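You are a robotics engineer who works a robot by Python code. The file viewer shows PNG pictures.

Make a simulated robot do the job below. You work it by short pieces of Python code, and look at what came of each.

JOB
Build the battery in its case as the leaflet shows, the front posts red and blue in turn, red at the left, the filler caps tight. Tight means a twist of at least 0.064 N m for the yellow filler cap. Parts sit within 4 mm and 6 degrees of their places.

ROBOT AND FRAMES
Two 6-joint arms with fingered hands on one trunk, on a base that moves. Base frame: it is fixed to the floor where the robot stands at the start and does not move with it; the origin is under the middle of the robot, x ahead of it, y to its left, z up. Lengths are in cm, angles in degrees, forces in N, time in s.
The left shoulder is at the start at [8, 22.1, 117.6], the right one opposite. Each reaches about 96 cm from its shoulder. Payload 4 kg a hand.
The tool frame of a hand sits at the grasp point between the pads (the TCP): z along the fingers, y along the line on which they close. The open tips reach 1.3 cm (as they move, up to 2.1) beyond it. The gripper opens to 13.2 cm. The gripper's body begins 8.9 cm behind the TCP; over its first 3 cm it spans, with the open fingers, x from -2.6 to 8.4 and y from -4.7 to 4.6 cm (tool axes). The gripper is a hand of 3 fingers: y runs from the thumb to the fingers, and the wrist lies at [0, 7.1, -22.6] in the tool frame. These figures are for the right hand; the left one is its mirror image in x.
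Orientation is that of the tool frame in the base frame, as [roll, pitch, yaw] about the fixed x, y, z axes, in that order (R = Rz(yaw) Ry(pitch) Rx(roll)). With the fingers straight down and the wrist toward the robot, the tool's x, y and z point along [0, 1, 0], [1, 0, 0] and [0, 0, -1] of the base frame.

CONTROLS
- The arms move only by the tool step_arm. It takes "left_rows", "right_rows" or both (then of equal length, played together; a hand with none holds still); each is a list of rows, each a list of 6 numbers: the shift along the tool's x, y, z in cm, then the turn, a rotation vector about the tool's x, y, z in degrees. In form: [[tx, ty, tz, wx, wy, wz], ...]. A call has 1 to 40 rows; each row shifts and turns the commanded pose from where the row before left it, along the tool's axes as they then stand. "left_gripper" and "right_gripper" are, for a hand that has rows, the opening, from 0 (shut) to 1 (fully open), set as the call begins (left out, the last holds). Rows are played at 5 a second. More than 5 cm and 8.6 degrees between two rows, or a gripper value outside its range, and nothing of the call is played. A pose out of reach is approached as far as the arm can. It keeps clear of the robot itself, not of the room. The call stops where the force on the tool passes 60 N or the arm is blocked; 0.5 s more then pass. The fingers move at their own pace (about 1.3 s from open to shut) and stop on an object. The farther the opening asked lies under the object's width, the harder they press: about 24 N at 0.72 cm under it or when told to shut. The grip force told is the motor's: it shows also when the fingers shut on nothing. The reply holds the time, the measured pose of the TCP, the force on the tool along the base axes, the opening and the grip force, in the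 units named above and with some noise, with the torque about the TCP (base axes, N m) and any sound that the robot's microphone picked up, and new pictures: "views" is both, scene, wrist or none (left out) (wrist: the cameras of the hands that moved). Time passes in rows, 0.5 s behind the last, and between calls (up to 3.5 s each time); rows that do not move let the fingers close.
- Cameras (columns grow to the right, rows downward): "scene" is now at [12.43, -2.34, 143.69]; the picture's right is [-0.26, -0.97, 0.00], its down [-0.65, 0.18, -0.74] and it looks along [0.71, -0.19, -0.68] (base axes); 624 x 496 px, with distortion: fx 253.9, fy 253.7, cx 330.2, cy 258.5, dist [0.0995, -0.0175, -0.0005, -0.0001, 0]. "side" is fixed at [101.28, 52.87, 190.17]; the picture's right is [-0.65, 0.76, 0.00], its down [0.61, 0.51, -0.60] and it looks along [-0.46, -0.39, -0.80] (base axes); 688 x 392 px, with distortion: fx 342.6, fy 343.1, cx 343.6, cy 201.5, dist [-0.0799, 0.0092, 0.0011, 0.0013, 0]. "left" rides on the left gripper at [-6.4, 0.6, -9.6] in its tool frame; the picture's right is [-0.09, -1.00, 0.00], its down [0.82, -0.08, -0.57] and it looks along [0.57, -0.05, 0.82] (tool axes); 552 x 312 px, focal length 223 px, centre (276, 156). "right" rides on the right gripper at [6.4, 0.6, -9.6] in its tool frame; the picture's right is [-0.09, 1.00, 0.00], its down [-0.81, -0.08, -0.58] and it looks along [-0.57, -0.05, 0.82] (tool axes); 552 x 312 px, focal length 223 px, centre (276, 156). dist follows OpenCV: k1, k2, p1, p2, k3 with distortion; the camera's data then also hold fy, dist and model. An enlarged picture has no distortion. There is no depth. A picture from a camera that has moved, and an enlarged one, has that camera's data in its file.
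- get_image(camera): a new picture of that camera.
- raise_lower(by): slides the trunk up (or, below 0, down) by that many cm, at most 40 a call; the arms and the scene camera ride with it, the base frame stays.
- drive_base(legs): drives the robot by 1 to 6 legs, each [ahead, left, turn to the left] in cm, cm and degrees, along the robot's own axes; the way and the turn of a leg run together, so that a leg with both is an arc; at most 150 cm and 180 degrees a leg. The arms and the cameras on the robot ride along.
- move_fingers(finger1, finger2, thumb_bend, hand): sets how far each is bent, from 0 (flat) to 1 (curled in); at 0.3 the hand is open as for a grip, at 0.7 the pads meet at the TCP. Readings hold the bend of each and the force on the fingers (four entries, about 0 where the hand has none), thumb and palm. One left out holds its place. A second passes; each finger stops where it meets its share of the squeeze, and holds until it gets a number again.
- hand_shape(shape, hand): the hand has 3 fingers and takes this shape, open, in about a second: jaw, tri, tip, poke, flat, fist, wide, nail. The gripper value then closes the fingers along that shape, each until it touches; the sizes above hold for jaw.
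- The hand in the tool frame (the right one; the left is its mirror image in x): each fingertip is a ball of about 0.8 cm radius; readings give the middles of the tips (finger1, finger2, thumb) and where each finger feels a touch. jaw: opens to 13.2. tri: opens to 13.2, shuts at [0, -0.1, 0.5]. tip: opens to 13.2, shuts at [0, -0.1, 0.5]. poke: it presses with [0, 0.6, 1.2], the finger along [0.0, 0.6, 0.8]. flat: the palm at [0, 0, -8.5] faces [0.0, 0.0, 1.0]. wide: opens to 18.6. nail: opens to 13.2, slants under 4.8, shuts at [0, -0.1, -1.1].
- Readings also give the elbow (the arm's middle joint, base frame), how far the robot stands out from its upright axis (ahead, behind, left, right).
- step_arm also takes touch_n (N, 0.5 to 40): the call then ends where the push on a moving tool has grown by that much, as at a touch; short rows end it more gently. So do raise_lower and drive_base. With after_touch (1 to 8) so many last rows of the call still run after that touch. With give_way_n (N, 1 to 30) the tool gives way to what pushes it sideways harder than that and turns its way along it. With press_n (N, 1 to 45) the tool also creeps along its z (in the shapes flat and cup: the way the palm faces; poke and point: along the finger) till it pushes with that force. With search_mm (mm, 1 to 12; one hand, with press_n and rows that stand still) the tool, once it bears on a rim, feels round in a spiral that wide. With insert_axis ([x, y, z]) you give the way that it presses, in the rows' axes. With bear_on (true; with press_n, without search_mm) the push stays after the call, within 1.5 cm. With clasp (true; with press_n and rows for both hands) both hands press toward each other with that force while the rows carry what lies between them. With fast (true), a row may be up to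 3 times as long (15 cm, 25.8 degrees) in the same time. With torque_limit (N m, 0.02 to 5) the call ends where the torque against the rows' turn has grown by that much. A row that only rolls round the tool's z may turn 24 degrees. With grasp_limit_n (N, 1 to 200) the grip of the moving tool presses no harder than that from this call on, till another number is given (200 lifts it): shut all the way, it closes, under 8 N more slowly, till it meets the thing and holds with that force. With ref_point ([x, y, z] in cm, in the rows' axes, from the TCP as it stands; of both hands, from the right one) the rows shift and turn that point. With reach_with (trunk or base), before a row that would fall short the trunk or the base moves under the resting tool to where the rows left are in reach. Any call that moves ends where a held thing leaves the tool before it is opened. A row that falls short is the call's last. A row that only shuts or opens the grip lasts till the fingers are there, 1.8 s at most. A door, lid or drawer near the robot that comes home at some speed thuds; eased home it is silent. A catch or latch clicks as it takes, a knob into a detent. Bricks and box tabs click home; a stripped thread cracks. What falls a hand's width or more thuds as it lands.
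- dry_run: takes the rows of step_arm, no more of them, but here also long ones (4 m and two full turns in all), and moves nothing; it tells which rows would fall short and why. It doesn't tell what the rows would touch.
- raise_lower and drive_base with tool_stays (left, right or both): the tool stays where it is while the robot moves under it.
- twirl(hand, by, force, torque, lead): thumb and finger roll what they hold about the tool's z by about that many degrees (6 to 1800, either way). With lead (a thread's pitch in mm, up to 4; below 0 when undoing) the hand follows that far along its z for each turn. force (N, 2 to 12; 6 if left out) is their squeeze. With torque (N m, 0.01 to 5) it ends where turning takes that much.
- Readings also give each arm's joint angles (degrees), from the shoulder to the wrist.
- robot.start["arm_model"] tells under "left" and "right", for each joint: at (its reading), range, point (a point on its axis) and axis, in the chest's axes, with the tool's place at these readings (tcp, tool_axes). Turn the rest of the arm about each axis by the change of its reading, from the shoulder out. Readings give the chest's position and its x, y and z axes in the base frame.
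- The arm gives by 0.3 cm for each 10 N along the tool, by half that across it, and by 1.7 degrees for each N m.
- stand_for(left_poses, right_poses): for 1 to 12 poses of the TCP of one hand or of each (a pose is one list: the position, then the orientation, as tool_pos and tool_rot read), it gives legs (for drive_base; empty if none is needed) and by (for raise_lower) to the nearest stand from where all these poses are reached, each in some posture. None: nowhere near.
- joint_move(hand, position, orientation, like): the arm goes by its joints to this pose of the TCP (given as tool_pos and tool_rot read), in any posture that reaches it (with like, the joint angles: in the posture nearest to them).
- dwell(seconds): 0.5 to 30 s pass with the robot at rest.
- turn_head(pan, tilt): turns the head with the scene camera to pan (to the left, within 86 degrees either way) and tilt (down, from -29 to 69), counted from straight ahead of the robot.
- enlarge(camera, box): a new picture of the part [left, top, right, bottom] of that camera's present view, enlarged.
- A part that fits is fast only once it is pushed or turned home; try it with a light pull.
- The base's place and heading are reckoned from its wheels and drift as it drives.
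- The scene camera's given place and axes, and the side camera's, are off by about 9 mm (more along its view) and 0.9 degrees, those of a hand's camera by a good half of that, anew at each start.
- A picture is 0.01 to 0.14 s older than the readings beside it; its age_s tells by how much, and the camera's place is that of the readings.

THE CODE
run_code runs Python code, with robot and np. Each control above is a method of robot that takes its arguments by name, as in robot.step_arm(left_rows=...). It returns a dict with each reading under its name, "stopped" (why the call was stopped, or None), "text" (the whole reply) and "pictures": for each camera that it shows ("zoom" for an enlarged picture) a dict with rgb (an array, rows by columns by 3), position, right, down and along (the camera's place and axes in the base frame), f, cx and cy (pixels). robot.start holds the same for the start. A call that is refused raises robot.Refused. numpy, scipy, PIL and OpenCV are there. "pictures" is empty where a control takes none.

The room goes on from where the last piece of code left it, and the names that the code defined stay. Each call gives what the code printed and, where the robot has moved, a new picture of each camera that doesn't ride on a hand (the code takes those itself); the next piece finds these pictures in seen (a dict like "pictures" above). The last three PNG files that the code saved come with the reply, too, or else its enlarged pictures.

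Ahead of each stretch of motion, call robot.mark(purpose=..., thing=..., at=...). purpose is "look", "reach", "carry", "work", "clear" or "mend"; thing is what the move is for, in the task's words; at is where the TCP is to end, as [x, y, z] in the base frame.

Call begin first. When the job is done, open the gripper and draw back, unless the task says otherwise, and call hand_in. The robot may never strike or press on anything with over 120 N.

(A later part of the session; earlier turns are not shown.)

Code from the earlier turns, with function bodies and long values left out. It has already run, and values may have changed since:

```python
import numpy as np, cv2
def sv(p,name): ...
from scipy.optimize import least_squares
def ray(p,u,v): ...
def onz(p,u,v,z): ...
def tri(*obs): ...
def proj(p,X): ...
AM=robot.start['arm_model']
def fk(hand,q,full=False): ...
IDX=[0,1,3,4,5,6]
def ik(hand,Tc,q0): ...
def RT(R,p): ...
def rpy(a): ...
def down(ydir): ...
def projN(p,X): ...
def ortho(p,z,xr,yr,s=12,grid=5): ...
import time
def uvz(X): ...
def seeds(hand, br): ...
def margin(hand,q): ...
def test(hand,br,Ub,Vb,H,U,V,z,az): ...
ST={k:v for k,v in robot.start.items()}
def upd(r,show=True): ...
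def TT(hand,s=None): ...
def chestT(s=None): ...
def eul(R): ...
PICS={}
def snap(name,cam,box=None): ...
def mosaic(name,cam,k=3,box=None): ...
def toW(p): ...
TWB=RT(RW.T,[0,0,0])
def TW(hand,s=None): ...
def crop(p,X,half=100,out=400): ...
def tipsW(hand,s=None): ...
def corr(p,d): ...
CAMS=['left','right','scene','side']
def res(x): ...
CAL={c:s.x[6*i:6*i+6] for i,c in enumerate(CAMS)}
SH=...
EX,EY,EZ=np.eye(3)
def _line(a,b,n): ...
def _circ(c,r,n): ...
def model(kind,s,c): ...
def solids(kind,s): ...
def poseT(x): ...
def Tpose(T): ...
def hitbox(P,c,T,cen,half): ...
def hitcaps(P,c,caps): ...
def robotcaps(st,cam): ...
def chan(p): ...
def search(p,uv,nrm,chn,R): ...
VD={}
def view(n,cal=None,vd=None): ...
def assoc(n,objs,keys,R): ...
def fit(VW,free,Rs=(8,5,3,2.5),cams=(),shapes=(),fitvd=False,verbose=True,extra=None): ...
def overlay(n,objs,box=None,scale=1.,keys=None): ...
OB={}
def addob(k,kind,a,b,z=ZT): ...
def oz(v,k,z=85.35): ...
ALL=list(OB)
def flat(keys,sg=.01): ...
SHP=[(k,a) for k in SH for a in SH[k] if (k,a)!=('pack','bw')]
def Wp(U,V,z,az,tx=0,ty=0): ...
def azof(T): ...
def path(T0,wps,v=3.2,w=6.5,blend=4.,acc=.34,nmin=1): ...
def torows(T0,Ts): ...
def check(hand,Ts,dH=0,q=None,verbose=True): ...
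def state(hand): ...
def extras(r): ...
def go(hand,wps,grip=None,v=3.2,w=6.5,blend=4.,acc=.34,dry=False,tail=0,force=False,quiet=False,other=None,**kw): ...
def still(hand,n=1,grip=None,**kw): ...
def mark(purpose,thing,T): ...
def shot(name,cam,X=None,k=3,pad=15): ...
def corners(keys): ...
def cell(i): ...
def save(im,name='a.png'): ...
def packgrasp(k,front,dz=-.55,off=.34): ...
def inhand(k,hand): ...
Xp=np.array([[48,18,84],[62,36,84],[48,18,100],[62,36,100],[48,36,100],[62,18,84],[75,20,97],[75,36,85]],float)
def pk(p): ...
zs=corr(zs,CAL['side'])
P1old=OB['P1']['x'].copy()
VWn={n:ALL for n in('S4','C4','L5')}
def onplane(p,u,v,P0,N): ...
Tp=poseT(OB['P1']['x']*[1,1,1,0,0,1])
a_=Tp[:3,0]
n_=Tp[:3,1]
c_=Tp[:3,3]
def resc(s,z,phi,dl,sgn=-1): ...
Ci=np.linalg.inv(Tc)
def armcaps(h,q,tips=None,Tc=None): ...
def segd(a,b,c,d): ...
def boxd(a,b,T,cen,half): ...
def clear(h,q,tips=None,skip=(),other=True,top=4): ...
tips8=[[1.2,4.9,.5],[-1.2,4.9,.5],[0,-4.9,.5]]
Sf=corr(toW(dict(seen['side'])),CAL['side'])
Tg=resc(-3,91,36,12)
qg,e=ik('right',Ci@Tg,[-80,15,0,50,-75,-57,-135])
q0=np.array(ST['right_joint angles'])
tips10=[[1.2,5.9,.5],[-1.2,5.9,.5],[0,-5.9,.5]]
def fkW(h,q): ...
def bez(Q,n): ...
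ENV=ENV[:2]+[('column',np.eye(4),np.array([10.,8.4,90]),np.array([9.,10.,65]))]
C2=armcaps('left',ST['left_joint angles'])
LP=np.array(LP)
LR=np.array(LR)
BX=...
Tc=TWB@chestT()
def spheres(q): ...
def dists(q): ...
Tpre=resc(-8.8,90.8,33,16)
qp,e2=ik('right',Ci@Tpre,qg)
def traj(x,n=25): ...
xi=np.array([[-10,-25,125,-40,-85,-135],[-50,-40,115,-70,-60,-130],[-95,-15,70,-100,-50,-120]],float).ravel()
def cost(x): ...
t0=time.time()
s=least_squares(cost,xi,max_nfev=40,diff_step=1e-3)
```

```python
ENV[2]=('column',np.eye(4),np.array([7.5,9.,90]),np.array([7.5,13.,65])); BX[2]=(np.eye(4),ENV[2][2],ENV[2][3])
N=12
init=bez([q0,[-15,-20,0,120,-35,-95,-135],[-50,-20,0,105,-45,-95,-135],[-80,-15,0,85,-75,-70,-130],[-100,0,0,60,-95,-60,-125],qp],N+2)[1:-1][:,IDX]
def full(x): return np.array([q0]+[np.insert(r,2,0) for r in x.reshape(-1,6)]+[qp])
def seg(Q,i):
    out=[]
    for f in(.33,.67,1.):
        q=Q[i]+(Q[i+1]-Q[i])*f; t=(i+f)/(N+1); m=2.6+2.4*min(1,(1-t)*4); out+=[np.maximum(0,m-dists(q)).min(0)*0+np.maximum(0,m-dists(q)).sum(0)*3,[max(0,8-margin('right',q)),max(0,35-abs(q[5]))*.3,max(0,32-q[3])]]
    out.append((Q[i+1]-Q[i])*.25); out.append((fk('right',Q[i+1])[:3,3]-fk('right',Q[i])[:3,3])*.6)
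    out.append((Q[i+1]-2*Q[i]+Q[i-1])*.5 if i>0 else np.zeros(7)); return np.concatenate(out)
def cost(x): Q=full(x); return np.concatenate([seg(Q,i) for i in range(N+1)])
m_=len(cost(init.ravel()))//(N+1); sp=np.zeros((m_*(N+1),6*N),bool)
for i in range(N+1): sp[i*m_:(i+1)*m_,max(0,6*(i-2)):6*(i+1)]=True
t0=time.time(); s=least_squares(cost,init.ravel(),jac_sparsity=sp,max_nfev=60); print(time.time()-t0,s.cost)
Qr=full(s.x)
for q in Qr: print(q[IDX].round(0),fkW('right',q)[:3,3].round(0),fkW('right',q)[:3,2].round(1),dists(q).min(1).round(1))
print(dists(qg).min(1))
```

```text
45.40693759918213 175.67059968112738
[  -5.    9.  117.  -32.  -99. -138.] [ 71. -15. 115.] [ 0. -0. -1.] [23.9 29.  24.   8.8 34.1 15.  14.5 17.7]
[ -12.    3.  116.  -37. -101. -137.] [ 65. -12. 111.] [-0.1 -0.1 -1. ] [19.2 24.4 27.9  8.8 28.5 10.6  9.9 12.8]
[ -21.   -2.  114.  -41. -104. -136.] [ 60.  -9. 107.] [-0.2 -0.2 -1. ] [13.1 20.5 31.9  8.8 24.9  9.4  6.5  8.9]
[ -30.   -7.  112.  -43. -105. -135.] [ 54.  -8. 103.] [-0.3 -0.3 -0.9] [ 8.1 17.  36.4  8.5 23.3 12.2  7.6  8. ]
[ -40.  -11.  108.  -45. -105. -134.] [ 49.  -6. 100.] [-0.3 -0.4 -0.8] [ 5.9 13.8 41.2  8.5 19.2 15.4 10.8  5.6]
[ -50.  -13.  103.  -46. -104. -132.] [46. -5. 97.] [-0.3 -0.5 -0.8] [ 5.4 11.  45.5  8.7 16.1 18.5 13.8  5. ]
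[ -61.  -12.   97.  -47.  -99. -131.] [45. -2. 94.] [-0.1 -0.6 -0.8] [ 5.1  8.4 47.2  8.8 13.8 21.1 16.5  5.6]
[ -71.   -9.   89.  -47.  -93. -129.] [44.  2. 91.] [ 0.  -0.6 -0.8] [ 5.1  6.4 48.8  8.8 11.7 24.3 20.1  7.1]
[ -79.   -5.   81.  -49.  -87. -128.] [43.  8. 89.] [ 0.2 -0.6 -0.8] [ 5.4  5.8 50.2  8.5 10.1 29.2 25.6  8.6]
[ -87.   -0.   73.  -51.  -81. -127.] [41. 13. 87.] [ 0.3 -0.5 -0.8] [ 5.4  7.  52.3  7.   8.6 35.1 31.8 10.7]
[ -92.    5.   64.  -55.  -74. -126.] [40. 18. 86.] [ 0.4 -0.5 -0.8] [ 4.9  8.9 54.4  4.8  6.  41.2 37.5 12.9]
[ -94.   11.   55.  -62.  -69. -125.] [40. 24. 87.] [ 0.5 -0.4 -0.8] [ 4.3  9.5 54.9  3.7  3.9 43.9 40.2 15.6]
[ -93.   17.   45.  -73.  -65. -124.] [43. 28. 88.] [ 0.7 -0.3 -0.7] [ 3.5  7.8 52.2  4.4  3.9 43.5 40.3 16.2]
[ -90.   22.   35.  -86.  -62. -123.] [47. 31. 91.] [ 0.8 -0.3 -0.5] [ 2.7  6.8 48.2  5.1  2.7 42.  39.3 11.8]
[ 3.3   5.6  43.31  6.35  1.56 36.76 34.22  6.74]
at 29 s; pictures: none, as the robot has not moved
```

```python
from scipy.interpolate import CubicSpline
Tg=resc(-1.3,90.5,31,7); qg,e=ik('right',Ci@Tg,qp); print(qg,e,clear('right',qg,tips10,top=5),clear('right',qg,[[1.2,2.5,.5],[-1.2,2.5,.5],[0,-2.5,.5]],top=8))
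for T in path(Tpre,[Tg],v=1.2): q,e=ik('right',Ci@T,qp); print(q[IDX].round(0),round(e,2),clear('right',q,tips10,top=3))
def jpath(hand,Q,n):
    Q=np.array(Q); d=np.r_[0,np.cumsum(np.linalg.norm(np.diff(Q,axis=0),axis=1))]; cs=CubicSpline(d,Q,bc_type='natural')
    sp=np.minimum(1,np.minimum(np.arange(1,n+1),np.arange(n,0,-1))*.2); return [fkW(hand,q) for q in cs(np.cumsum(sp)/sp.sum()*d[-1])]
Ts=jpath('right',Qr,30); T0=TW('right'); F0=fkW('right',q0)
# blend out the small offset between the model and the reading at the start
for i,T in enumerate(Ts):
    f=1-(i+1)/len(Ts); T[:3,3]+=f*(T0[:3,3]-F0[:3,3])
rows_r=torows(T0,Ts); A=np.array(rows_r); print(np.linalg.norm(A[:,:3],axis=1).max(),np.linalg.norm(A[:,3:],axis=1).max())
print(robot.dry_run(right_rows=rows_r+torows(Ts[-1],path(Ts[-1],[Tg],v=1.2)))['text'])
```

```text
[ -81.51   20.53    0.     37.19  -82.53  -61.31 -129.89] 1.144274788992942e-13 [(1.0, 'body', 'P1'), (1.2, 'cam', 'P1'), (1.4, 'g2', 'P1'), (2.1, 'body', 'P1'), (2.2, 'g0', 'P1')] [(-0.4, 'f0', 'P1'), (-0.4, 'f1', 'P1'), (-0.1, 'f2', 'P1'), (0.5, 'g2', 'P1'), (1.0, 'body', 'P1'), (1.2, 'cam', 'P1'), (1.6, 'g0', 'P1'), (1.7, 'g1', 'P1')]
[ -90.   22.   35.  -86.  -62. -123.] 0.0 [(2.8, 'f0', 'P1'), (2.8, 'fore', 'o_upper'), (3.0, 'f1', 'P1')]
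[ -89.   21.   36.  -86.  -62. -124.] 0.0 [(2.8, 'f0', 'P1'), (2.8, 'f1', 'P1'), (2.9, 'fore', 'o_upper')]
[ -88.   21.   36.  -85.  -62. -125.] 0.0 [(2.8, 'f0', 'P1'), (2.8, 'f1', 'P1'), (3.2, 'fore', 'o_upper')]
[ -86.   21.   37.  -84.  -62. -126.] 0.0 [(2.9, 'f0', 'P1'), (2.9, 'f1', 'P1'), (3.1, 'f2', 'P1')]
[ -85.   21.   37.  -84.  -62. -127.] 0.0 [(2.8, 'f2', 'P1'), (2.9, 'f0', 'P1'), (2.9, 'f1', 'P1')]
[ -84.   21.   37.  -83.  -62. -128.] 0.0 [(2.5, 'g2', 'P1'), (2.6, 'f2', 'P1'), (2.8, 'cam', 'P1')]
[ -83.   21.   37.  -83.  -61. -129.] 0.0 [(1.9, 'g2', 'P1'), (2.0, 'body', 'P1'), (2.0, 'cam', 'P1')]
[ -82.   21.   37.  -83.  -61. -130.] 0.0 [(1.3, 'body', 'P1'), (1.5, 'cam', 'P1'), (1.6, 'g2', 'P1')]
[ -82.   21.   37.  -83.  -61. -130.] 0.0 [(1.0, 'body', 'P1'), (1.2, 'cam', 'P1'), (1.4, 'g2', 'P1')]
4.45184101809591 6.5582805355396285
every row is in reach
right fingertips at the last pose, as now bent (base frame): [[54.0, -0.1, 90.8], [53.4, 1.0, 88.7], [65.5, 9.6, 90.7]]
at 29 s; pictures: scene, side
```

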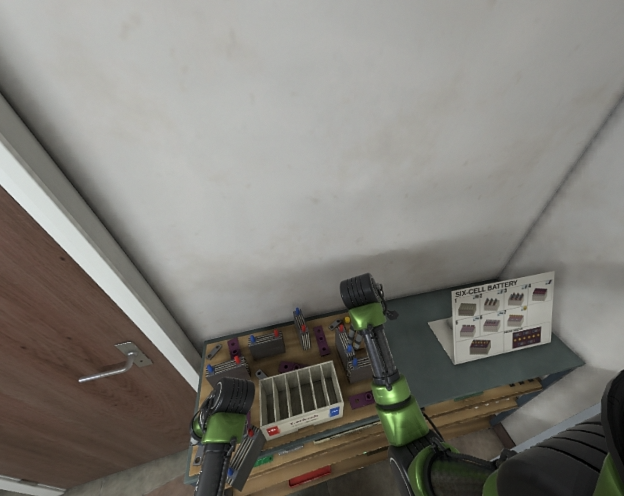

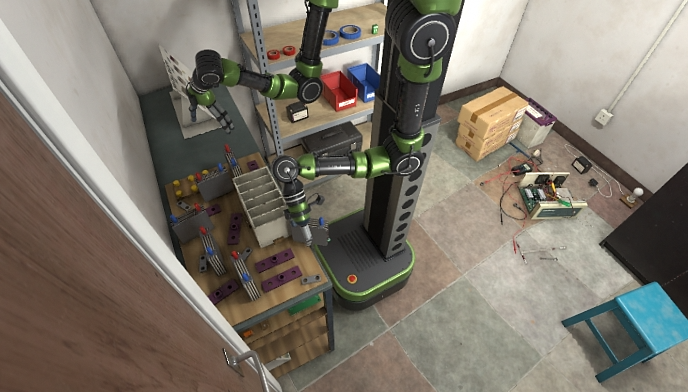

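```python
mark('mend','plate pack',Tg)
r=upd(robot.step_arm(right_rows=rows_r,right_gripper=.77)); extras(r); state('right'); state('left'); print(Tpre[:3,3],ST['left_finger forces'],ST['left_touch'] if 'left_touch' in r else None,ST['right_joint angles'])
shot('R3','right'); shot('S5','side',Xp,6,14)
save(overlay('R3',ALL,None,.7),'a.png'); save(overlay('S5',ALL,None,1),'b.png')
```

```text
STOPPED: stopped in row 1 (left hand): the held thing left the tool; the commanded pose is now the measured one
  > right joints allow a turn about the tool's z of: [30.0, -40.0]
  > stopped in row 1 (left hand): the held thing left the tool; the commanded pose is now the measured one
right t 29.6 pos [ 70.96 -15.09 114.97] az 130.70 lean [-0.15 -0.13] F [ 0.83 -0.22  0.7 ] M [ 0.02 -0.02  0.  ] w 11.41 grip 3.0 H 156.80
left t 29.6 pos [58.15 29.07 98.5 ] az 268.90 lean [-0.1 -0.1] F [-0.65  1.14  0.8 ] M [-0.08 -0.03 -0.04] w 6.67 grip 0.1 H 156.80
[47.44 30.68 90.8 ] [1.6, 0.0, 0.0, 0.0, 0.0, 0.1] [[-0.98, 6.0, -0.81], None, None] [-5.1, 8.9, 0.0, 117.4, -32.4, -99.0, -138.2]
at 30 s; pictures: scene, side, a.png, b.png
```

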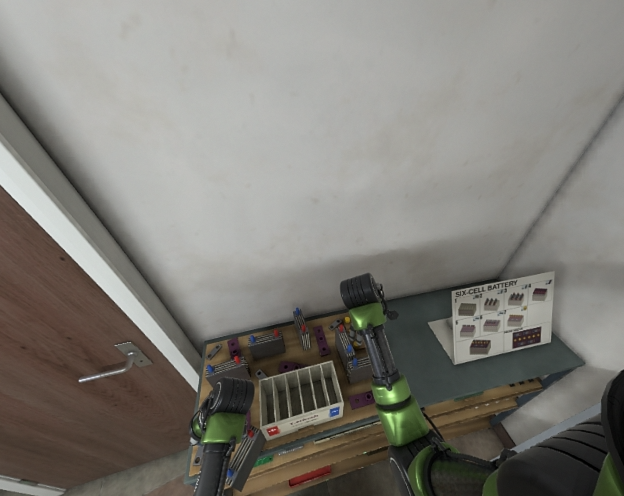

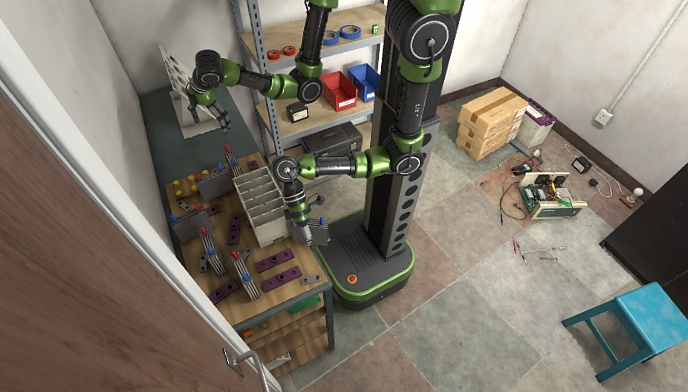

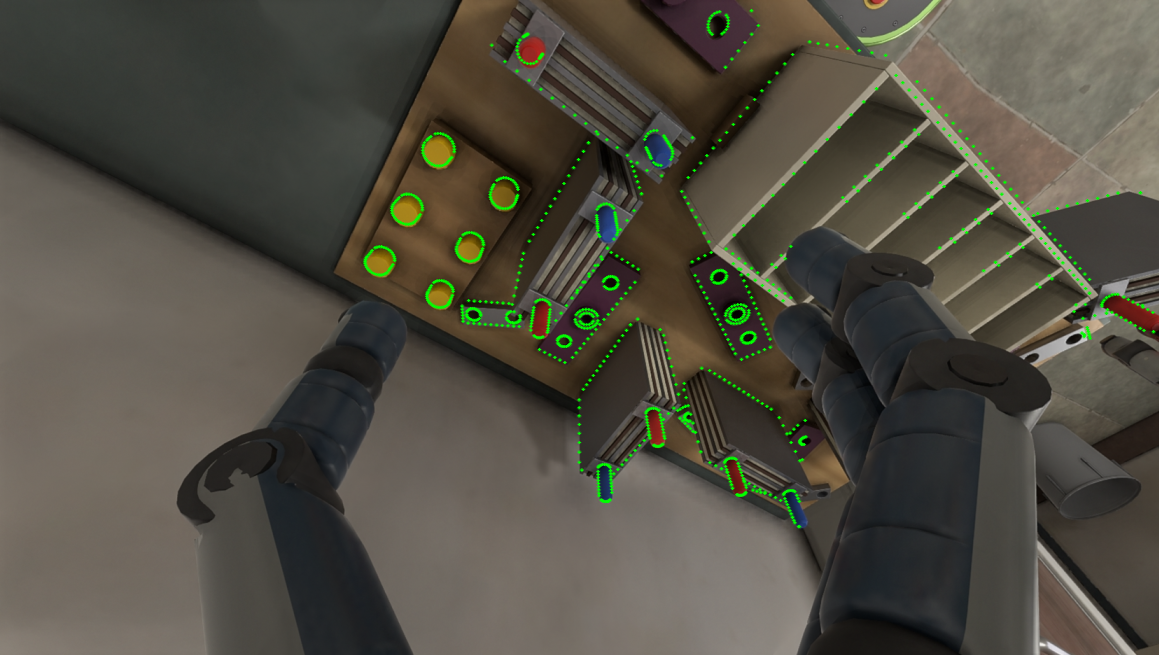

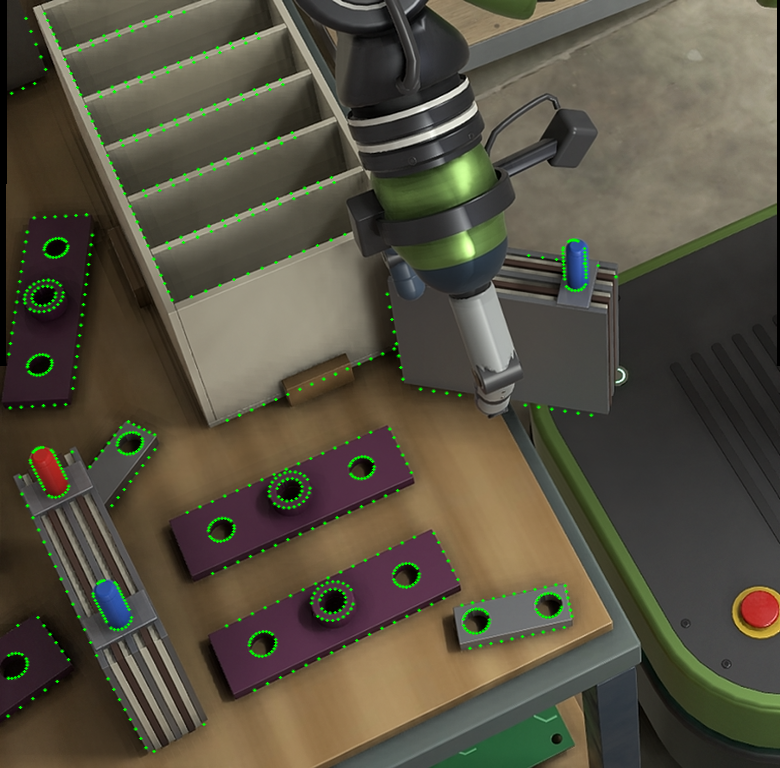

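```python
xb=OB['P1']['x'].copy()
shot('S4','side',Xp,6,10); shot('C4','scene',Xp,6,10); shot('L5','left')
sd,stat=fit(VWn,{'P1':[0,1,2,3,4,5]},Rs=(8,5,3),fitvd=True); print(xb,OB['P1']['x'])
T=poseT(OB['P1']['x']); print('red top',(T@[4.2,0,14.48,1])[:3],(poseT(xb)@[4.2,0,14.48,1])[:3],'in hand',(np.linalg.inv(TW('left'))@T@[4.2,0,14.48,1])[:3])
print(ST['left_fingertips'],PICS['L5']['position'],VD['L5'])
```

```text
S4 pts 739 med px 0.20; C4 pts 310 med px 0.20; L5 pts 508 med px 0.21; 
[ 54.42  25.32  84.48   0.71  -0.46 -37.54] [ 54.42  25.33  84.44   1.22  -1.06 -37.48]
red top [57.35 22.69 98.99] [57.54 22.69 99.  ] in hand [-0.68  6.4  -0.48]
[[-1.23, 4.12, 0.49], [1.14, 4.03, 0.57], [0.02, -4.25, 0.41]] [ 51.63  28.75 108.19] [-0.02  0.06  0.01  0.01  0.    0.06]
at 30 s; pictures: 259_zoom.png, 260_zoom.png, 261_zoom.png
```

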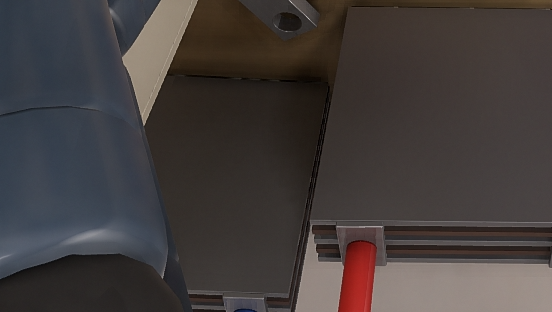

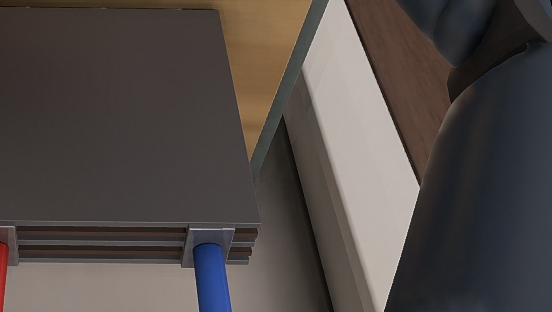

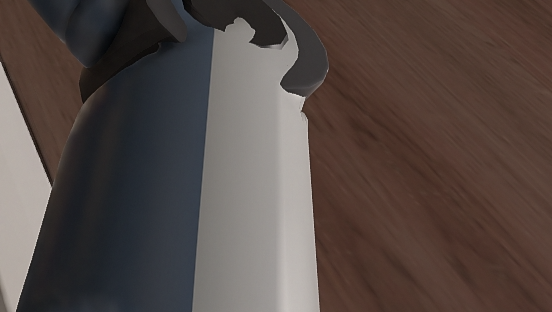

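```python
Tg=resc(-1.9,90.5,31,7); qg,e=ik('right',Ci@Tg,qp); qm,_=ik('right',Ci@resc(-5.2,90.6,32,11),qp)
Ts=jpath('right',list(Qr)+[qm,qg],33); T0=TW('right')
for i,T in enumerate(Ts):
    f=1-(i+1)/len(Ts); T[:3,3]+=f*(T0[:3,3]-F0[:3,3])
tips9=[[1.2,5.35,.5],[-1.2,5.35,.5],[0,-5.35,.5]]
q=q0
for T in Ts[16:]:
    q,e=ik('right',Ci@T,q); print(T[:3,3].round(1),clear('right',q,tips9,top=2))
rows_r=torows(T0,Ts); A=np.array(rows_r); print(np.linalg.norm(A[:,:3],axis=1).max(),np.linalg.norm(A[:,3:],axis=1).max())
rows_l=[[0,.09,.04,0,0,0]]*2+[[0.]*6]*(len(rows_r)-2)
assert np.linalg.norm(A[:,:3],axis=1).max()<5 and np.linalg.norm(A[:,3:],axis=1).max()<8.6
mark('mend','plate pack',Tg)
r=upd(robot.step_arm(right_rows=rows_r,left_rows=rows_l,right_gripper=.68)); extras(r); state('right'); state('left'); print(Tg[:3,3],ST['left_finger forces'],r.get('left_touch'),ST['right_joint angles'])
if not r['stopped'] and ST['left_finger forces'][0]>.5 and np.linalg.norm(TW('right')[:3,3]-Tg[:3,3])<.9:
    still('right',1,grip=0.); print(ST['right_finger forces'],ST['right_fingertips'],ST['left_finger forces'])
sv(robot.get_image(camera='right')['pictures']['right'],'a.png'); sv(robot.enlarge(camera='side',box=[250,170,420,300])['pictures']['zoom'],'b.png')
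```

```text
[43.   6.9 89.3] [(5.5, 'wrist', 'o_fore'), (6.0, 'fore', 'o_fore')]
[42.3  9.3 88.3] [(5.6, 'wrist', 'o_fore'), (6.1, 'fore', 'o_fore')]
[41.5 11.8 87.4] [(5.7, 'wrist', 'o_upper'), (5.9, 'wrist', 'o_fore')]
[40.7 14.2 86.7] [(5.3, 'wrist', 'o_upper'), (5.8, 'fore', 'o_upper')]
[40.  16.7 86.1] [(5.1, 'wrist', 'o_upper'), (5.6, 'fore', 'o_upper')]
[39.5 19.4 85.9] [(4.9, 'wrist', 'o_upper'), (5.4, 'fore', 'o_upper')]
[39.4 22.  86.1] [(4.6, 'f2', 'P1'), (4.6, 'wrist', 'o_upper')]
[39.8 24.3 86.5] [(4.1, 'f2', 'P1'), (4.4, 'fore', 'o_upper')]
[40.8 25.9 87.1] [(3.8, 'f2', 'P1'), (3.9, 'fore', 'o_upper')]
[42.2 27.3 87.9] [(3.5, 'fore', 'o_upper'), (3.7, 'f2', 'P1')]
[43.6 29.  88.9] [(3.2, 'fore', 'o_upper'), (3.9, 'f2', 'P1')]
[44.9 30.6 90. ] [(2.9, 'fore', 'o_upper'), (4.3, 'f0', 'P1')]
[46.7 31.  90.7] [(2.5, 'f0', 'P1'), (2.7, 'fore', 'o_upper')]
[48.9 29.7 90.7] [(2.2, 'f0', 'P1'), (2.2, 'f1', 'P1')]
[50.8 28.1 90.6] [(2.3, 'f0', 'P1'), (2.4, 'f1', 'P1')]
[52.2 27.  90.5] [(2.0, 'g2', 'P1'), (2.1, 'cam', 'P1')]
[52.9 26.5 90.5] [(1.5, 'body', 'P1'), (1.5, 'cam', 'P1')]
4.2611406330971855 6.247210939170298
  > left joints allow a turn about the tool's z of: [80.0, -10.0]
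  > right joints allow a turn about the tool's z of: [10.0, -20.0]
right t 37.0 pos [52.97 26.77 90.51] az 238.28 lean [ 42.79 -24.44] F [-0.14  0.37  0.3 ] M [-0.01  0.03  0.05] w 9.04 grip 0.1 H 156.85
left t 37.0 pos [58.15 29.   98.49] az 268.90 lean [-0.01 -0.4 ] F [-0.92  3.5   2.1 ] M [-0.18  0.05 -0.06] w 6.67 grip 0.1 H 156.85
[52.91 26.48 90.5 ] [4.1, 0.0, 0.0, 0.1, 0.0, 0.0] [[-0.93, 6.0, -0.81], None, None] [-82.5, 21.8, 0.0, 35.1, -82.4, -62.2, -128.9]
  > right joints allow a turn about the tool's z of: [10.0, -20.0]
right t 40.5 pos [53.09 26.64 90.42] az 238.08 lean [ 42.66 -24.56] F [ 0.56 -1.18 -0.3 ] M [-0.07  0.05 -0.06] w 3.03 grip 24.0 H 156.84
[11.7, 11.6, 0.0, 0.0, 22.0, 0.0] [[1.21, 2.9, 0.51], [-1.28, 2.83, 0.45], [-0.06, -1.68, 0.28]] [4.0, 0.0, 0.0, 0.0, 0.0, 0.0]
at 40 s; pictures: scene, side, a.png, b.png
```

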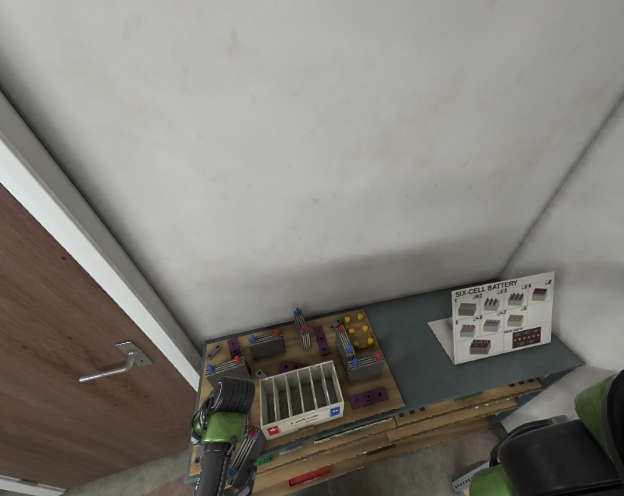

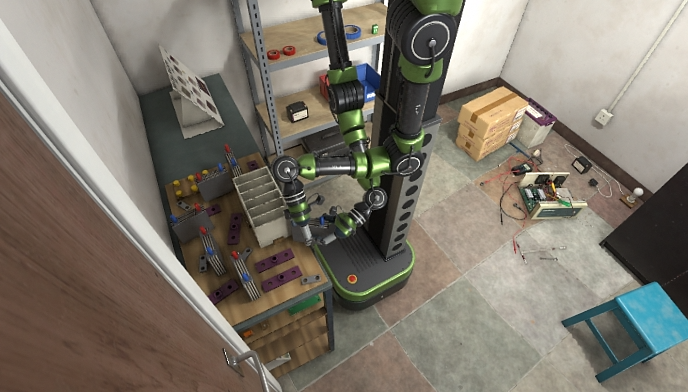

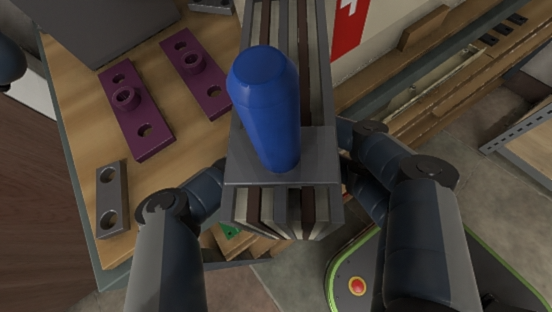

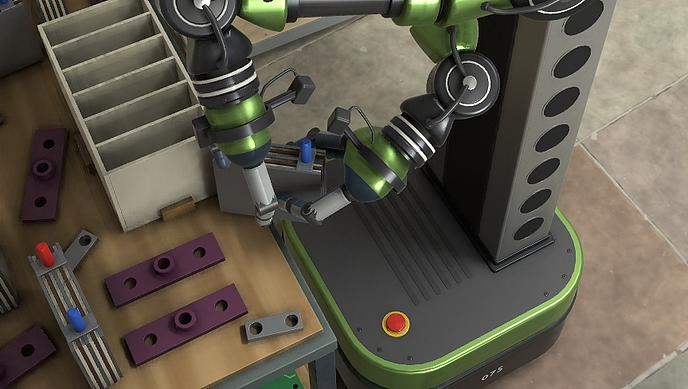

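```python
Xall=np.array([[u,v,z] for u in(50,98) for v in(-27,43) for z in(84,100)],float)
shot('R4','right'); shot('L6','left'); shot('C5','scene',Xall,5,4); shot('S6','side',Xall,6,2)
OTH=[k for k in ALL if k!='P1']
VWn={n:ALL for n in('R4','L6','C5','S6')}
xc=OB['case']['x'].copy()
fit({'R4':OTH},{},Rs=(14,8,4),fitvd=True); print(VD['R4'])
sd,stat=fit({n:ALL for n in('L6','C5','S6')},{'P1':[0,1,2,3,4,5],'case':[0,1,5]},Rs=(8,5,3),fitvd=True); print(OB['P1']['x'],xc,OB['case']['x'])
# global calibration: P1 is left out of the old views
OB['P0']=dict(kind='pack',x=P1old.copy())
VW0={n:OTH+['P0'] for n in('L1','R1','C1','S1','L2','L3')}; VW0.update(VWn)
FREE={k:([0,1,2] if k[0]=='K' else [0,1,2,5]) for k in OTH+['P0']}; FREE['P1']=[0,1,2,3,4,5]
VSIG=np.array([.06,.06,.06,.1,.1,.1])
sd,stat=fit(VW0,FREE,Rs=(5,3,3),cams=CAMS,shapes=SHP,fitvd=True,extra=flat(OTH+['P0']))
print(CAL); print({n:VD[n] for n in VW0}); print([round(sd[('c','right',i)],2) for i in range(6)],[round(sd[('c','left',i)],2) for i in range(6)])
for k in('P1','P2','P3','P4','case'): print(k,OB[k]['x'])
for k in SH: print(k,{a:round(float(b),3) for a,b in SH[k].items()})
save(overlay('R4',ALL,None,.7))
```

```text
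R4 pts 380 med px 0.68; 
[-0.02  0.28 -0.1  -0.18 -0.11  0.02]
L6 pts 517 med px 0.22; C5 pts 1563 med px 0.22; S6 pts 1726 med px 0.17; 
[ 54.37  25.22  84.51   1.19  -1.16 -36.46] [64.6   7.87 84.49  0.    0.   -0.2 ] [64.61  7.85 84.49  0.    0.   -0.17]
L1 pts 1197 med px 0.19; R1 pts 1294 med px 0.28; C1 pts 1280 med px 0.16; S1 pts 1741 med px 0.16; L2 pts 649 med px 0.19; L3 pts 501 med px 0.24; R4 pts 345 med px 0.26; L6 pts 500 med px 0.20; C5 pts 1564 med px 0.19; S6 pts 1724 med px 0.15; 
{'left': array([-0.28,  0.12, -0.18,  0.47,  0.08, -0.13]), 'right': array([-0.38, -0.28, -0.61,  0.16,  0.25,  0.05]), 'scene': array([-0.41,  0.  ,  0.44, -0.28,  0.03,  0.27]), 'side': array([ 0.68,  0.42,  0.36,  0.38,  0.08, -0.74])}
{'L1': array([ 0.07, -0.03,  0.  ,  0.01, -0.06, -0.04]), 'R1': array([-0.01, -0.05,  0.02, -0.02,  0.04, -0.07]), 'C1': array([ 0.01, -0.  ,  0.01, -0.  , -0.01,  0.  ]), 'S1': array([-0.,  0., -0.,  0.,  0., -0.]), 'L2': array([-0.01, -0.04,  0.03, -0.03, -0.02,  0.07]), 'L3': array([-0.07,  0.04, -0.03,  0.11,  0.13, -0.07]), 'R4': array([-0.  ,  0.03, -0.04,  0.03, -0.01,  0.08]), 'L6': array([-0.  ,  0.03, -0.01, -0.04, -0.03,  0.02]), 'C5': array([-0.02,  0.  , -0.01, -0.  ,  0.01,  0.01]), 'S6': array([ 0.  , -0.  ,  0.  ,  0.  , -0.  , -0.01])}
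[np.float64(0.07), np.float64(0.07), np.float64(0.13), np.float64(0.07), np.float64(0.08), np.float64(0.1)] [np.float64(0.08), np.float64(0.07), np.float64(0.13), np.float64(0.05), np.float64(0.07), np.float64(0.09)]
P1 [ 54.52  25.16  84.6    1.26  -1.2  -36.26]
P2 [ 79.64  30.94  84.61   0.     0.   -86.53]
P3 [ 86.48  17.38  84.61   0.     0.   -90.28]
P4 [  89.99    3.43   84.61    0.      0.   -172.9 ]
case [64.74  7.81 84.61  0.    0.   -0.2 ]
case {'L': 13.386, 'W': 24.605, 'H': 12.122, 'tw': 0.481, 'td': 0.409, 'pit': 4.003}
pack {'L': 12.195, 'T': 3.361, 'H': 10.562, 'hb': 11.183, 'bw': 1.7, 'sp': 4.204, 'r': 0.588, 'hp': 14.522, 'ch': 0.405, 'rt': 0.422}
cover {'L': 13.155, 'W': 3.805, 'H': 0.734, 'sp': 4.199, 'rh': 0.71, 'rn': 1.136, 'ri': 0.702, 'hn': 1.759}
link {'L': 6.186, 'W': 2.181, 'H': 0.833, 'sp': 2.0, 'rh': 0.712}
cap {'r': 1.06, 'H': 1.463}
at 40 s; pictures: a.png
```

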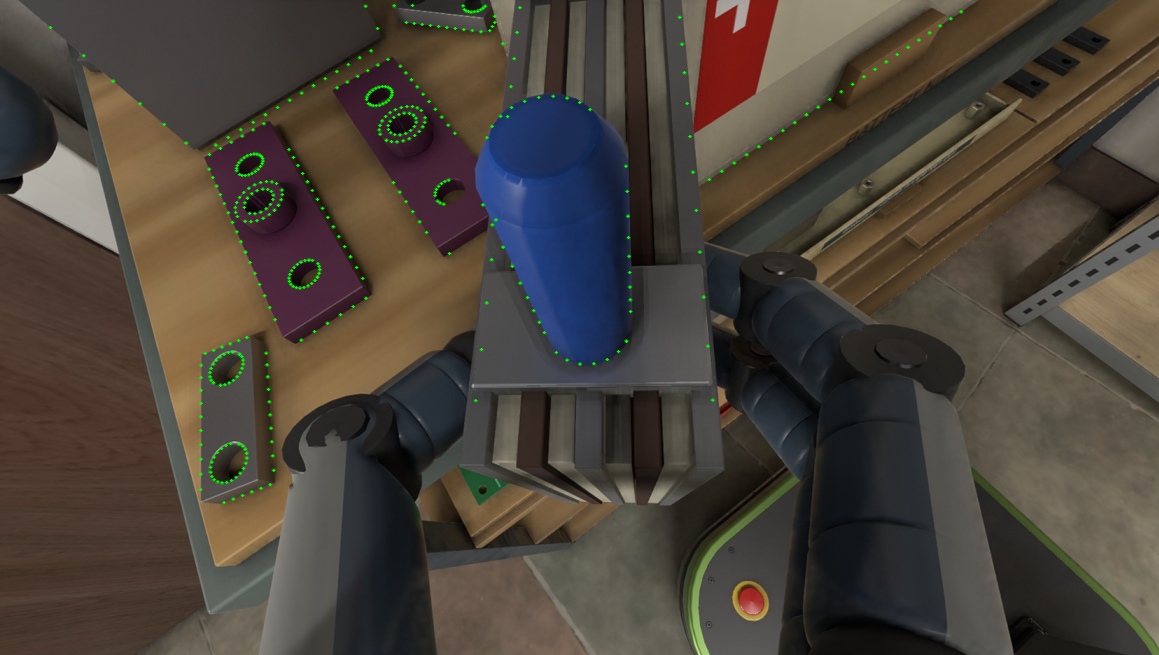

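```python
Tc0=TWB@chestT()
def ikH(hand,T,H,q0):
    Tc=Tc0.copy(); Tc[2,3]=H; return ik(hand,np.linalg.inv(Tc)@T,q0)
ZG=OB['P2']['x'][2]+SH['pack']['H']-.1
def opts(pos,ay,ci,front,Hs=(141,149,157),taus=(0,8,-8)):
    "ay: azimuth of the red end"
    out=[]; cpos=cell(ci)[:2,3]; at=180 if front=='r' else 0
    for hand in('left','right'):
      for off,nm in((90,'thick'),(-90,'thick'),(0,'len'),(180,'len')):
        for tau in taus:
          A=Wp(*pos,ZG,ay+off,0,tau); B=Wp(*cpos,ZG+3,at+off,0,tau); B2=Wp(*cpos,ZG+13,at+off,0,tau)
          for br in('B+','B-'):
            sg=-1 if br=='B+' else 1; r=[]
            for Ts in([B,B2],[A]):
                ok=[]
                for H in Hs:
                    m=99
                    for T in Ts:
                        q,e=ikH(hand,T,H,seeds(hand,br)); m=min(m,min(margin(hand,q),q[3]-15) if e<.05 and q[6]*sg>0 and q[5]<0 else -1)
                        if m<2: break
                    if m>=2: ok.append(H)
                r.append(ok)
                if not ok: break
            if len(r)==2 and r[1]: out.append((hand[0],nm,int((ay+off)%360),br,tau,'pick',r[1],'place',r[0]))
    return out
import warnings; t0=time.time()
from multiprocessing import cpu_count; print(cpu_count())
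# fast closed-loop IK (damped least squares with the geometric Jacobian)
def fkJ(hand,q):
    m=AM[hand]; R=np.eye(3); t=np.zeros(3); ax=[];pt=[]
    for i in IDX:
        a=np.array(m['axis'][i],float); a/=np.linalg.norm(a); p=np.array(m['point'][i],float); ax.append(R@a); pt.append(R@p+t)
        an=np.radians(q[i]-m['at'][i]); K=np.array([[0,-a[2],a[1]],[a[2],0,-a[0]],[-a[1],a[0],0]]); Ri=np.eye(3)+np.sin(an)*K+(1-np.cos(an))*K@K
        t=R@(p-Ri@p)+t; R=R@Ri
    T0=TOOL0[hand]; P=R@T0[:3,3]+t; ax=np.array(ax); return R@T0[:3,:3],P,np.r_[np.cross(ax,P-np.array(pt)).T,30*ax.T]
TOOL0={h:fk(h,AM[h]['at']) for h in AM}
def ik(hand,Tc,q0):
    m=AM[hand]; lo=np.array([m['range'][i][0] for i in IDX]);hi=np.array([m['range'][i][1] for i in IDX]); q=np.array(q0,float); q[IDX]=np.clip(q[IDX],lo,hi)
    for it in range(30):
        R,P,J=fkJ(hand,q); e=np.r_[Tc[:3,3]-P,30*cv2.Rodrigues(Tc[:3,:3]@R.T)[0].ravel()]; n=np.linalg.norm(e)
        if n<1e-3: break
        d=np.degrees(np.linalg.solve(J.T@J+np.eye(6)*(.05+min(n,10)),J.T@e)); blk=((q[IDX]<=lo)&(d<0))|((q[IDX]>=hi)&(d>0))
        if blk.any():
            J=J*~blk; d=np.degrees(np.linalg.solve(J.T@J+np.eye(6)*(.05+min(n,10)),J.T@e))
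        if np.abs(d).max()<.005: break
        q[IDX]=np.clip(q[IDX]+d*min(1,25/np.abs(d).max()),lo,hi)
    return q,n
for k,cs in (('P2',(1,3,2)),('P3',(1,3,4)),('P4',(3,5)),('P5',(4,6)),('P6',(5,4,6))):
    for ci in cs:
        print(k,'cell',ci)
        for o in opts(OB[k]['x'][:2],OB[k]['x'][5],ci,'r' if ci%2 else 'b'): print('    ',*o)
for ay in(-45,-60):
    for ci in(1,2):
        print('P1',ay,'cell',ci)
        for o in opts([58.3,26.5],ay,ci,'r' if ci%2 else 'b'): print('    ',*o)
print(time.time()-t0)
```

```text
2
P2 cell 1
     l len 273 B+ 0 pick [141, 149, 157] place [141, 149, 157]
     l len 273 B+ 8 pick [141, 149, 157] place [141, 149, 157]
     l len 273 B+ -8 pick [149, 157] place [149, 157]
P2 cell 3
     l len 273 B+ 0 pick [141, 149, 157] place [141, 149, 157]
     l len 273 B+ 8 pick [141, 149, 157] place [141, 149, 157]
     l len 273 B+ -8 pick [149, 157] place [141, 149, 157]
P2 cell 2
P3 cell 1
     l len 269 B+ 0 pick [141, 149] place [141, 149, 157]
     l len 269 B+ 8 pick [141, 149] place [141, 149, 157]
     l len 269 B+ -8 pick [141] place [149, 157]
P3 cell 3
     l len 269 B+ 0 pick [141, 149] place [141, 149, 157]
     l len 269 B+ 8 pick [141, 149] place [141, 149, 157]
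     l len 269 B+ -8 pick [141] place [141, 149, 157]
P3 cell 4
P4 cell 3
     l thick 97 B- 0 pick [141] place [149, 157]
     l thick 97 B- -8 pick [141, 149] place [141, 149, 157]
     l len 187 B+ 0 pick [141, 149] place [141, 149, 157]
     l len 187 B+ 8 pick [141, 149] place [141, 149, 157]
     l len 187 B+ -8 pick [141] place [141, 149, 157]
     r thick 277 B- 0 pick [141] place [149, 157]
     r thick 277 B- 8 pick [141, 149] place [141, 149, 157]
     r thick 277 B- -8 pick [141] place [149, 157]
     r len 187 B+ 0 pick [149, 157] place [141, 149, 157]
     r len 187 B+ 8 pick [141, 149, 157] place [141, 149, 157]
P4 cell 5
     l thick 97 B- 0 pick [141] place [141, 149, 157]
     l thick 97 B- -8 pick [141, 149] place [141, 149, 157]
     l len 187 B+ 0 pick [141, 149] place [141, 149, 157]
     l len 187 B+ 8 pick [141, 149] place [141, 149, 157]
     l len 187 B+ -8 pick [141] place [141, 149, 157]
     r thick 277 B- 0 pick [141] place [149, 157]
     r thick 277 B- 8 pick [141, 149] place [149, 157]
     r thick 277 B- -8 pick [141] place [157]
     r len 187 B+ 0 pick [149, 157] place [141, 149, 157]
     r len 187 B+ 8 pick [141, 149, 157] place [141, 149, 157]
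P5 cell 4
     l thick 93 B- 0 pick [141, 149] place [149, 157]
     l thick 93 B- 8 pick [141, 149] place [149, 157]
     l thick 93 B- -8 pick [141, 149, 157] place [141, 149, 157]
     l len 183 B+ 0 pick [141, 149] place [141, 149, 157]
     l len 183 B+ 8 pick [141, 149, 157] place [141, 149, 157]
     l len 183 B+ -8 pick [141, 149] place [141, 149, 157]
     r thick 273 B- 0 pick [141, 149, 157] place [149, 157]
     r thick 273 B- 8 pick [141, 149, 157] place [149, 157]
     r thick 273 B- -8 pick [149, 157] place [149, 157]
P5 cell 6
     l thick 93 B- 0 pick [141, 149] place [141, 149, 157]
     l thick 93 B- 8 pick [141, 149] place [141, 149, 157]
     l thick 93 B- -8 pick [141, 149, 157] place [141, 149, 157]
     l len 183 B+ 0 pick [141, 149] place [141, 149, 157]
     l len 183 B+ 8 pick [141, 149, 157] place [141, 149, 157]
     l len 183 B+ -8 pick [141, 149] place [141, 149, 157]
     r thick 273 B- 0 pick [141, 149, 157] place [157]
     r thick 273 B- 8 pick [141, 149, 157] place [149, 157]
     r thick 273 B- -8 pick [149, 157] place [157]
P6 cell 5
P6 cell 4
     l thick 0 B- 0 pick [141] place [149, 157]
     r thick 180 B- -8 pick [157] place [149, 157]
     r len 90 B+ 0 pick [149, 157] place [141, 149, 157]
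     r len 90 B+ 8 pick [149, 157] place [141, 149, 157]
     r len 90 B+ -8 pick [141, 149, 157] place [141, 149, 157]
P6 cell 6
     l thick 0 B- 0 pick [141] place [141, 149, 157]
     r thick 180 B- -8 pick [157] place [157]
     r len 90 B+ 0 pick [149, 157] place [141, 149, 157]
     r len 90 B+ 8 pick [149, 157] place [149, 157]
     r len 90 B+ -8 pick [141, 149, 157] place [141, 149, 157]
P1 -45 cell 1
P1 -45 cell 2
     r len 135 B+ 0 pick [149, 157] place [141, 149, 157]
     r len 135 B+ 8 pick [149, 157] place [141, 149, 157]
     r len 135 B+ -8 pick [141, 149, 157] place [141, 149, 157]
P1 -60 cell 1
P1 -60 cell 2
     r len 120 B+ 0 pick [157] place [141, 149, 157]
     r len 120 B+ 8 pick [157] place [141, 149, 157]
     r len 120 B+ -8 pick [149, 157] place [141, 149, 157]
26.30786943435669
at 40 s; pictures: none, as the robot has not moved
```

```python
def packgrasp(k,front,dz=-.1):
    "end-face grip; y points to the post that is to be at the front"
    x=OB[k]['x']; az=(x[5]+(0 if front=='r' else 180))%360; return Wp(x[0],x[1],x[2]+SH['pack']['H']+dz,az)
def up(T,dz,dU=0,dV=0): T=T.copy(); T[:3,3]+=[dU,dV,dz]; return T
def sweep(hand,Ts,tips=None,skip=(),q=None,top=3):
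    q=np.array(ST[hand+'_joint angles'] if q is None else q); Ci=np.linalg.inv(TWB@chestT()); best={}
    for i,T in enumerate(Ts):
        q,e=ik(hand,Ci@T,q)
        for d,a,b in clear(hand,q,tips,skip,top=6):
            if d<best.get(b,(99,))[0]: best[b]=(d,a,b,i)
    print('  clear',sorted(best.values())[:top]); return q
del OB['P0']; VW0={}
tipsO=[[1.2,7.4,.5],[-1.2,7.4,.5],[0,-7.5,.4]]
TL=TW('left'); G2=packgrasp('P2','r')
wl=[up(TL,1.2,0,1.0),Wp(62,31,104,268),up(G2,8)]
Ts=go('left',wl,dry=True); ql=sweep('left',Ts,top=5)
# right: set the pack down
TR=TW('right'); GH=np.linalg.inv(TR)@poseT(OB['P1']['x']); ZB=OB['P2']['x'][2]
Tset=poseT([57.7,28.1,ZB,0,0,-55])@np.linalg.inv(GH)
STs=dict(ST); ST['left_joint angles']=ql
for dH in(0,-4,-8):
    check('right',path(TR,[up(TR,.5,.2,.6),up(Tset,.4),Tset]),dH=dH)
    Tb=Tset@RT(np.eye(3),[0,0,-7]); check('right',[Tset,Tb],dH=dH)
sweep('right',path(TR,[up(TR,.5,.2,.6),up(Tset,.4),Tset]),skip=('P1',),top=5)
ST.update(STs)
```

```text
check left n 10 err 0.00@7 margin 5.8 elbow z 119 step 7 end [  -8.   26.   72.  -40. -103.  -87.]
  clear [(1.0, 'f0', 'P1', 0), (2.0, 'upper', 'o_fore', 3), (2.4, 'f1', 'P2', 8), (5.9, 'upper', 'o_wrist', 3), (8.2, 'f1', 'case', 5)]
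  check right n 6 err 4.52@5 margin 8.5 elbow z 124 step 21 end [ -76.   30.   31.  -72.  -69. -131.]
  check right n 2 err 4.88@1 margin 25.0 elbow z 127 step 5 end [ -81.   36.   27.  -69.  -74. -132.]
  check right n 6 err 3.12@5 margin 6.2 elbow z 118 step 24 end [ -76.   43.    8.  -76.  -69. -122.]
  check right n 2 err 3.08@1 margin 0.0 elbow z 129 step 5 end [ -81.   50.    2.  -73.  -73. -122.]
  check right n 6 err 0.00@1 margin 14.8 elbow z 113 step 12 end [ -76.   42.   17.  -74.  -72. -129.]
  check right n 2 err 0.50@1 margin 0.0 elbow z 123 step 15 end [ -81.   53.    2.  -73.  -74. -124.]
  clear [(3.5, 'fore', 'o_upper', 5), (4.0, 'f0', 'case', 5), (4.2, 'f1', 'table', 1), (5.0, 'fore', 'o_fore', 5)]
at 40 s; pictures: none, as the robot has not moved
```

```python
wl=[up(TL,1.0,0,1.2),Wp(61,32.5,104.5,268),up(G2,8)]
Ts=go('left',wl,dry=True); sweep('left',Ts,top=5)
mark('clear','plate pack',up(TL,6,3,3))
# first leg with the fingers as they are, so they don't push the post; they open once clear
go('left',[up(TL,.9,0,1.0),up(TL,4.5,.8,2.2)],v=2.2,acc=.5)
mark('reach','plate pack',up(G2,8))
go('left',[Wp(64,32.5,105,270),up(G2,8)],grip=1.,grasp_limit_n=200,tail=1)
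state('right'); print(ST['right_finger forces'])
shot('L7','left'); shot('S6','side',Xp,6,10); shot('C5','scene',Xp,6,10); shot('R4','right')
VWn={n:ALL for n in('R4','L7','C5','S6')}
sd,stat=fit(VWn,{'P1':[0,1,2,3,4,5]},Rs=(10,5,3),fitvd=True); print(OB['P1']['x'],{n:VD[n] for n in VWn})
save(overlay('L7',ALL,None,.7))
```

```text
check left n 10 err 0.00@7 margin 6.2 elbow z 119 step 8 end [  -8.   26.   72.  -40. -103.  -87.]
  clear [(1.2, 'f0', 'P1', 0), (2.2, 'upper', 'o_fore', 3), (2.4, 'f1', 'P2', 8), (5.9, 'upper', 'o_wrist', 3), (9.0, 'f1', 'case', 5)]
  check left n 4 err 0.00@2 margin 5.5 elbow z 119 step 3 end [ -12.   -7.  114.  -42. -109.  -94.]
  > left joints allow a turn about the tool's z of: [80.0, 0.0]
left t 42.5 pos [ 59.01  30.96 102.86] az 269.10 lean [-0.2  0.1] F [ 1.52 -0.06 -0.7 ] M [ 0.01 -0.01  0.  ] w 6.66 grip 0.1 H 156.98
  check left n 9 err 0.00@6 margin 5.1 elbow z 119 step 8 end [  -8.   26.   72.  -40. -103.  -87.]
  > left joints allow a turn about the tool's z of: [80.0, -20.0]
left t 44.8 pos [ 79.57  31.13 103.12] az 273.40 lean [ 0.12 -0.39] F [-0.27  1.82 -0.2 ] M [ 0.01  0.01 -0.06] w 13.15 grip 0.0 H 156.87
right t 44.8 pos [53.06 26.66 90.4 ] az 238.08 lean [ 42.66 -24.56] F [-1.57 -0.93  0.2 ] M [-0.02  0.02 -0.06] w 3.01 grip 23.9 H 156.87
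[11.8, 11.2, 0.0, 0.0, 21.7, 0.0]
R4 pts 369 med px 0.36; L7 pts 465 med px 0.30; C5 pts 428 med px 0.23; S6 pts 592 med px 0.15; 
[ 54.47  25.13  84.64   1.09  -1.63 -36.22] {'R4': array([-0.02,  0.03, -0.02,  0.04,  0.  ,  0.07]), 'L7': array([-0.06,  0.04, -0.02,  0.02, -0.02, -0.08]), 'C5': array([-0.02, -0.  , -0.02, -0.  ,  0.02,  0.01]), 'S6': array([-0.01, -0.02,  0.01,  0.  , -0.  , -0.04])}
at 45 s; pictures: scene, side, a.png
```

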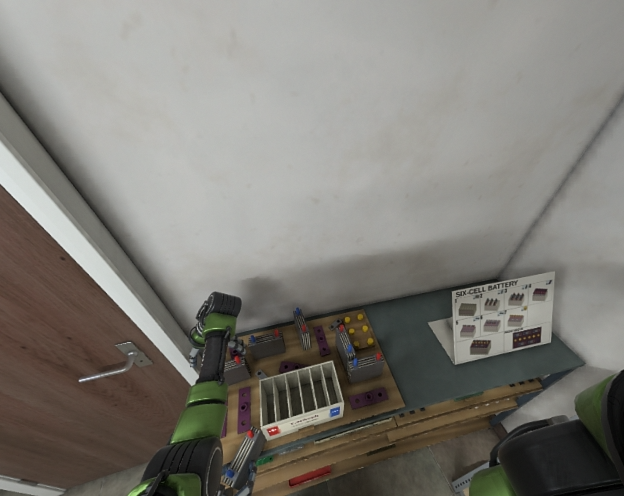

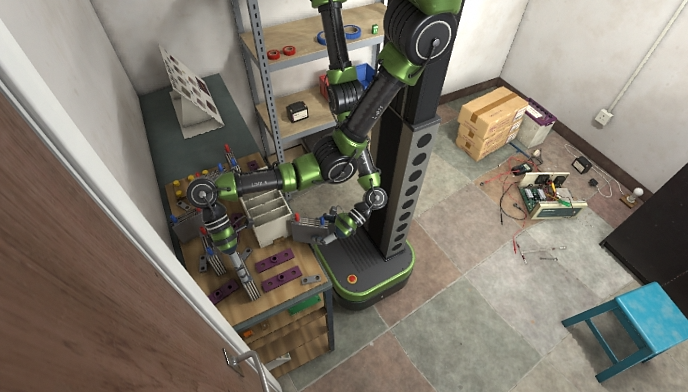

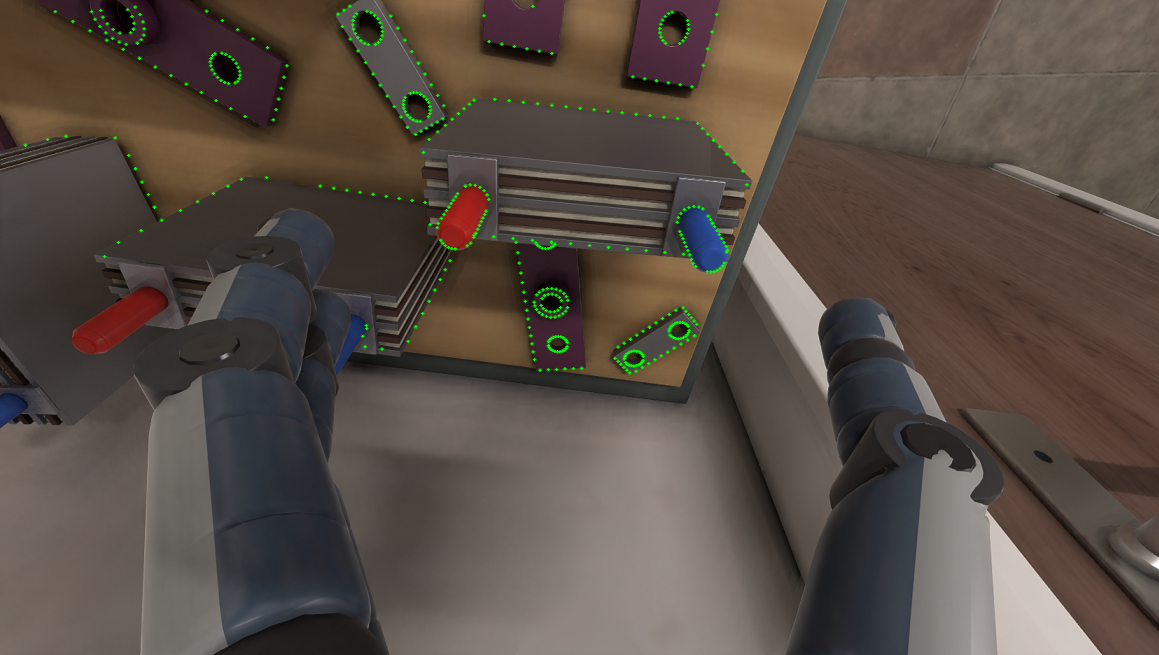

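```python
TR=TW('right'); GH=np.linalg.inv(TR)@poseT(OB['P1']['x'])
Tset=poseT([57.5,26.45,ZB,0,0,-39])@np.linalg.inv(GH)
w=[up(TR,.8,.2,.7),up(Tset,.7)]
Ts=go('right',w,v=1.2,w=2,dry=True); sweep('right',Ts,skip=('P1',),top=4)
mark('mend','plate pack',Tset)
go('right',w,v=1.2,w=2,tail=3); print(ST['right_mean force'])
shot('S6','side',Xp,6,10); shot('C5','scene',Xp,6,10); shot('R4','right')
OB['P1']['x']=Tpose(TW('right')@GH); print(OB['P1']['x'])
sd,stat=fit({n:ALL for n in('R4','C5','S6')},{'P1':[0,1,2,3,4,5]},Rs=(12,6,3),fitvd=True); print(OB['P1']['x'])
save(overlay('S6',ALL,None,1))
```

```text
check right n 6 err 0.00@3 margin 23.5 elbow z 124 step 3 end [ -78.   29.   25.  -83.  -59. -127.]
  clear [(4.1, 'f1', 'table', 4), (4.4, 'f0', 'case', 5)]
  check right n 6 err 0.00@3 margin 23.5 elbow z 124 step 3 end [ -78.   29.   25.  -83.  -59. -127.]
  > right joints allow a turn about the tool's z of: [0.0, -20.0]
right t 46.7 pos [56.16 27.96 91.24] az 235.80 lean [ 40.8  -25.94] F [-0.31  1.38 -8.6 ] M [0.12 0.09 0.01] w 3.01 grip 23.6 H 156.78
[-0.09, 0.54, -8.41]
[ 57.33  26.43  85.43   0.37  -0.02 -38.4 ]
R4 pts 320 med px 0.30; C5 pts 341 med px 0.19; S6 pts 522 med px 0.14; 
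[ 57.56  26.53  85.43   2.37  -1.04 -38.8 ]
at 47 s; pictures: scene, side, a.png
```

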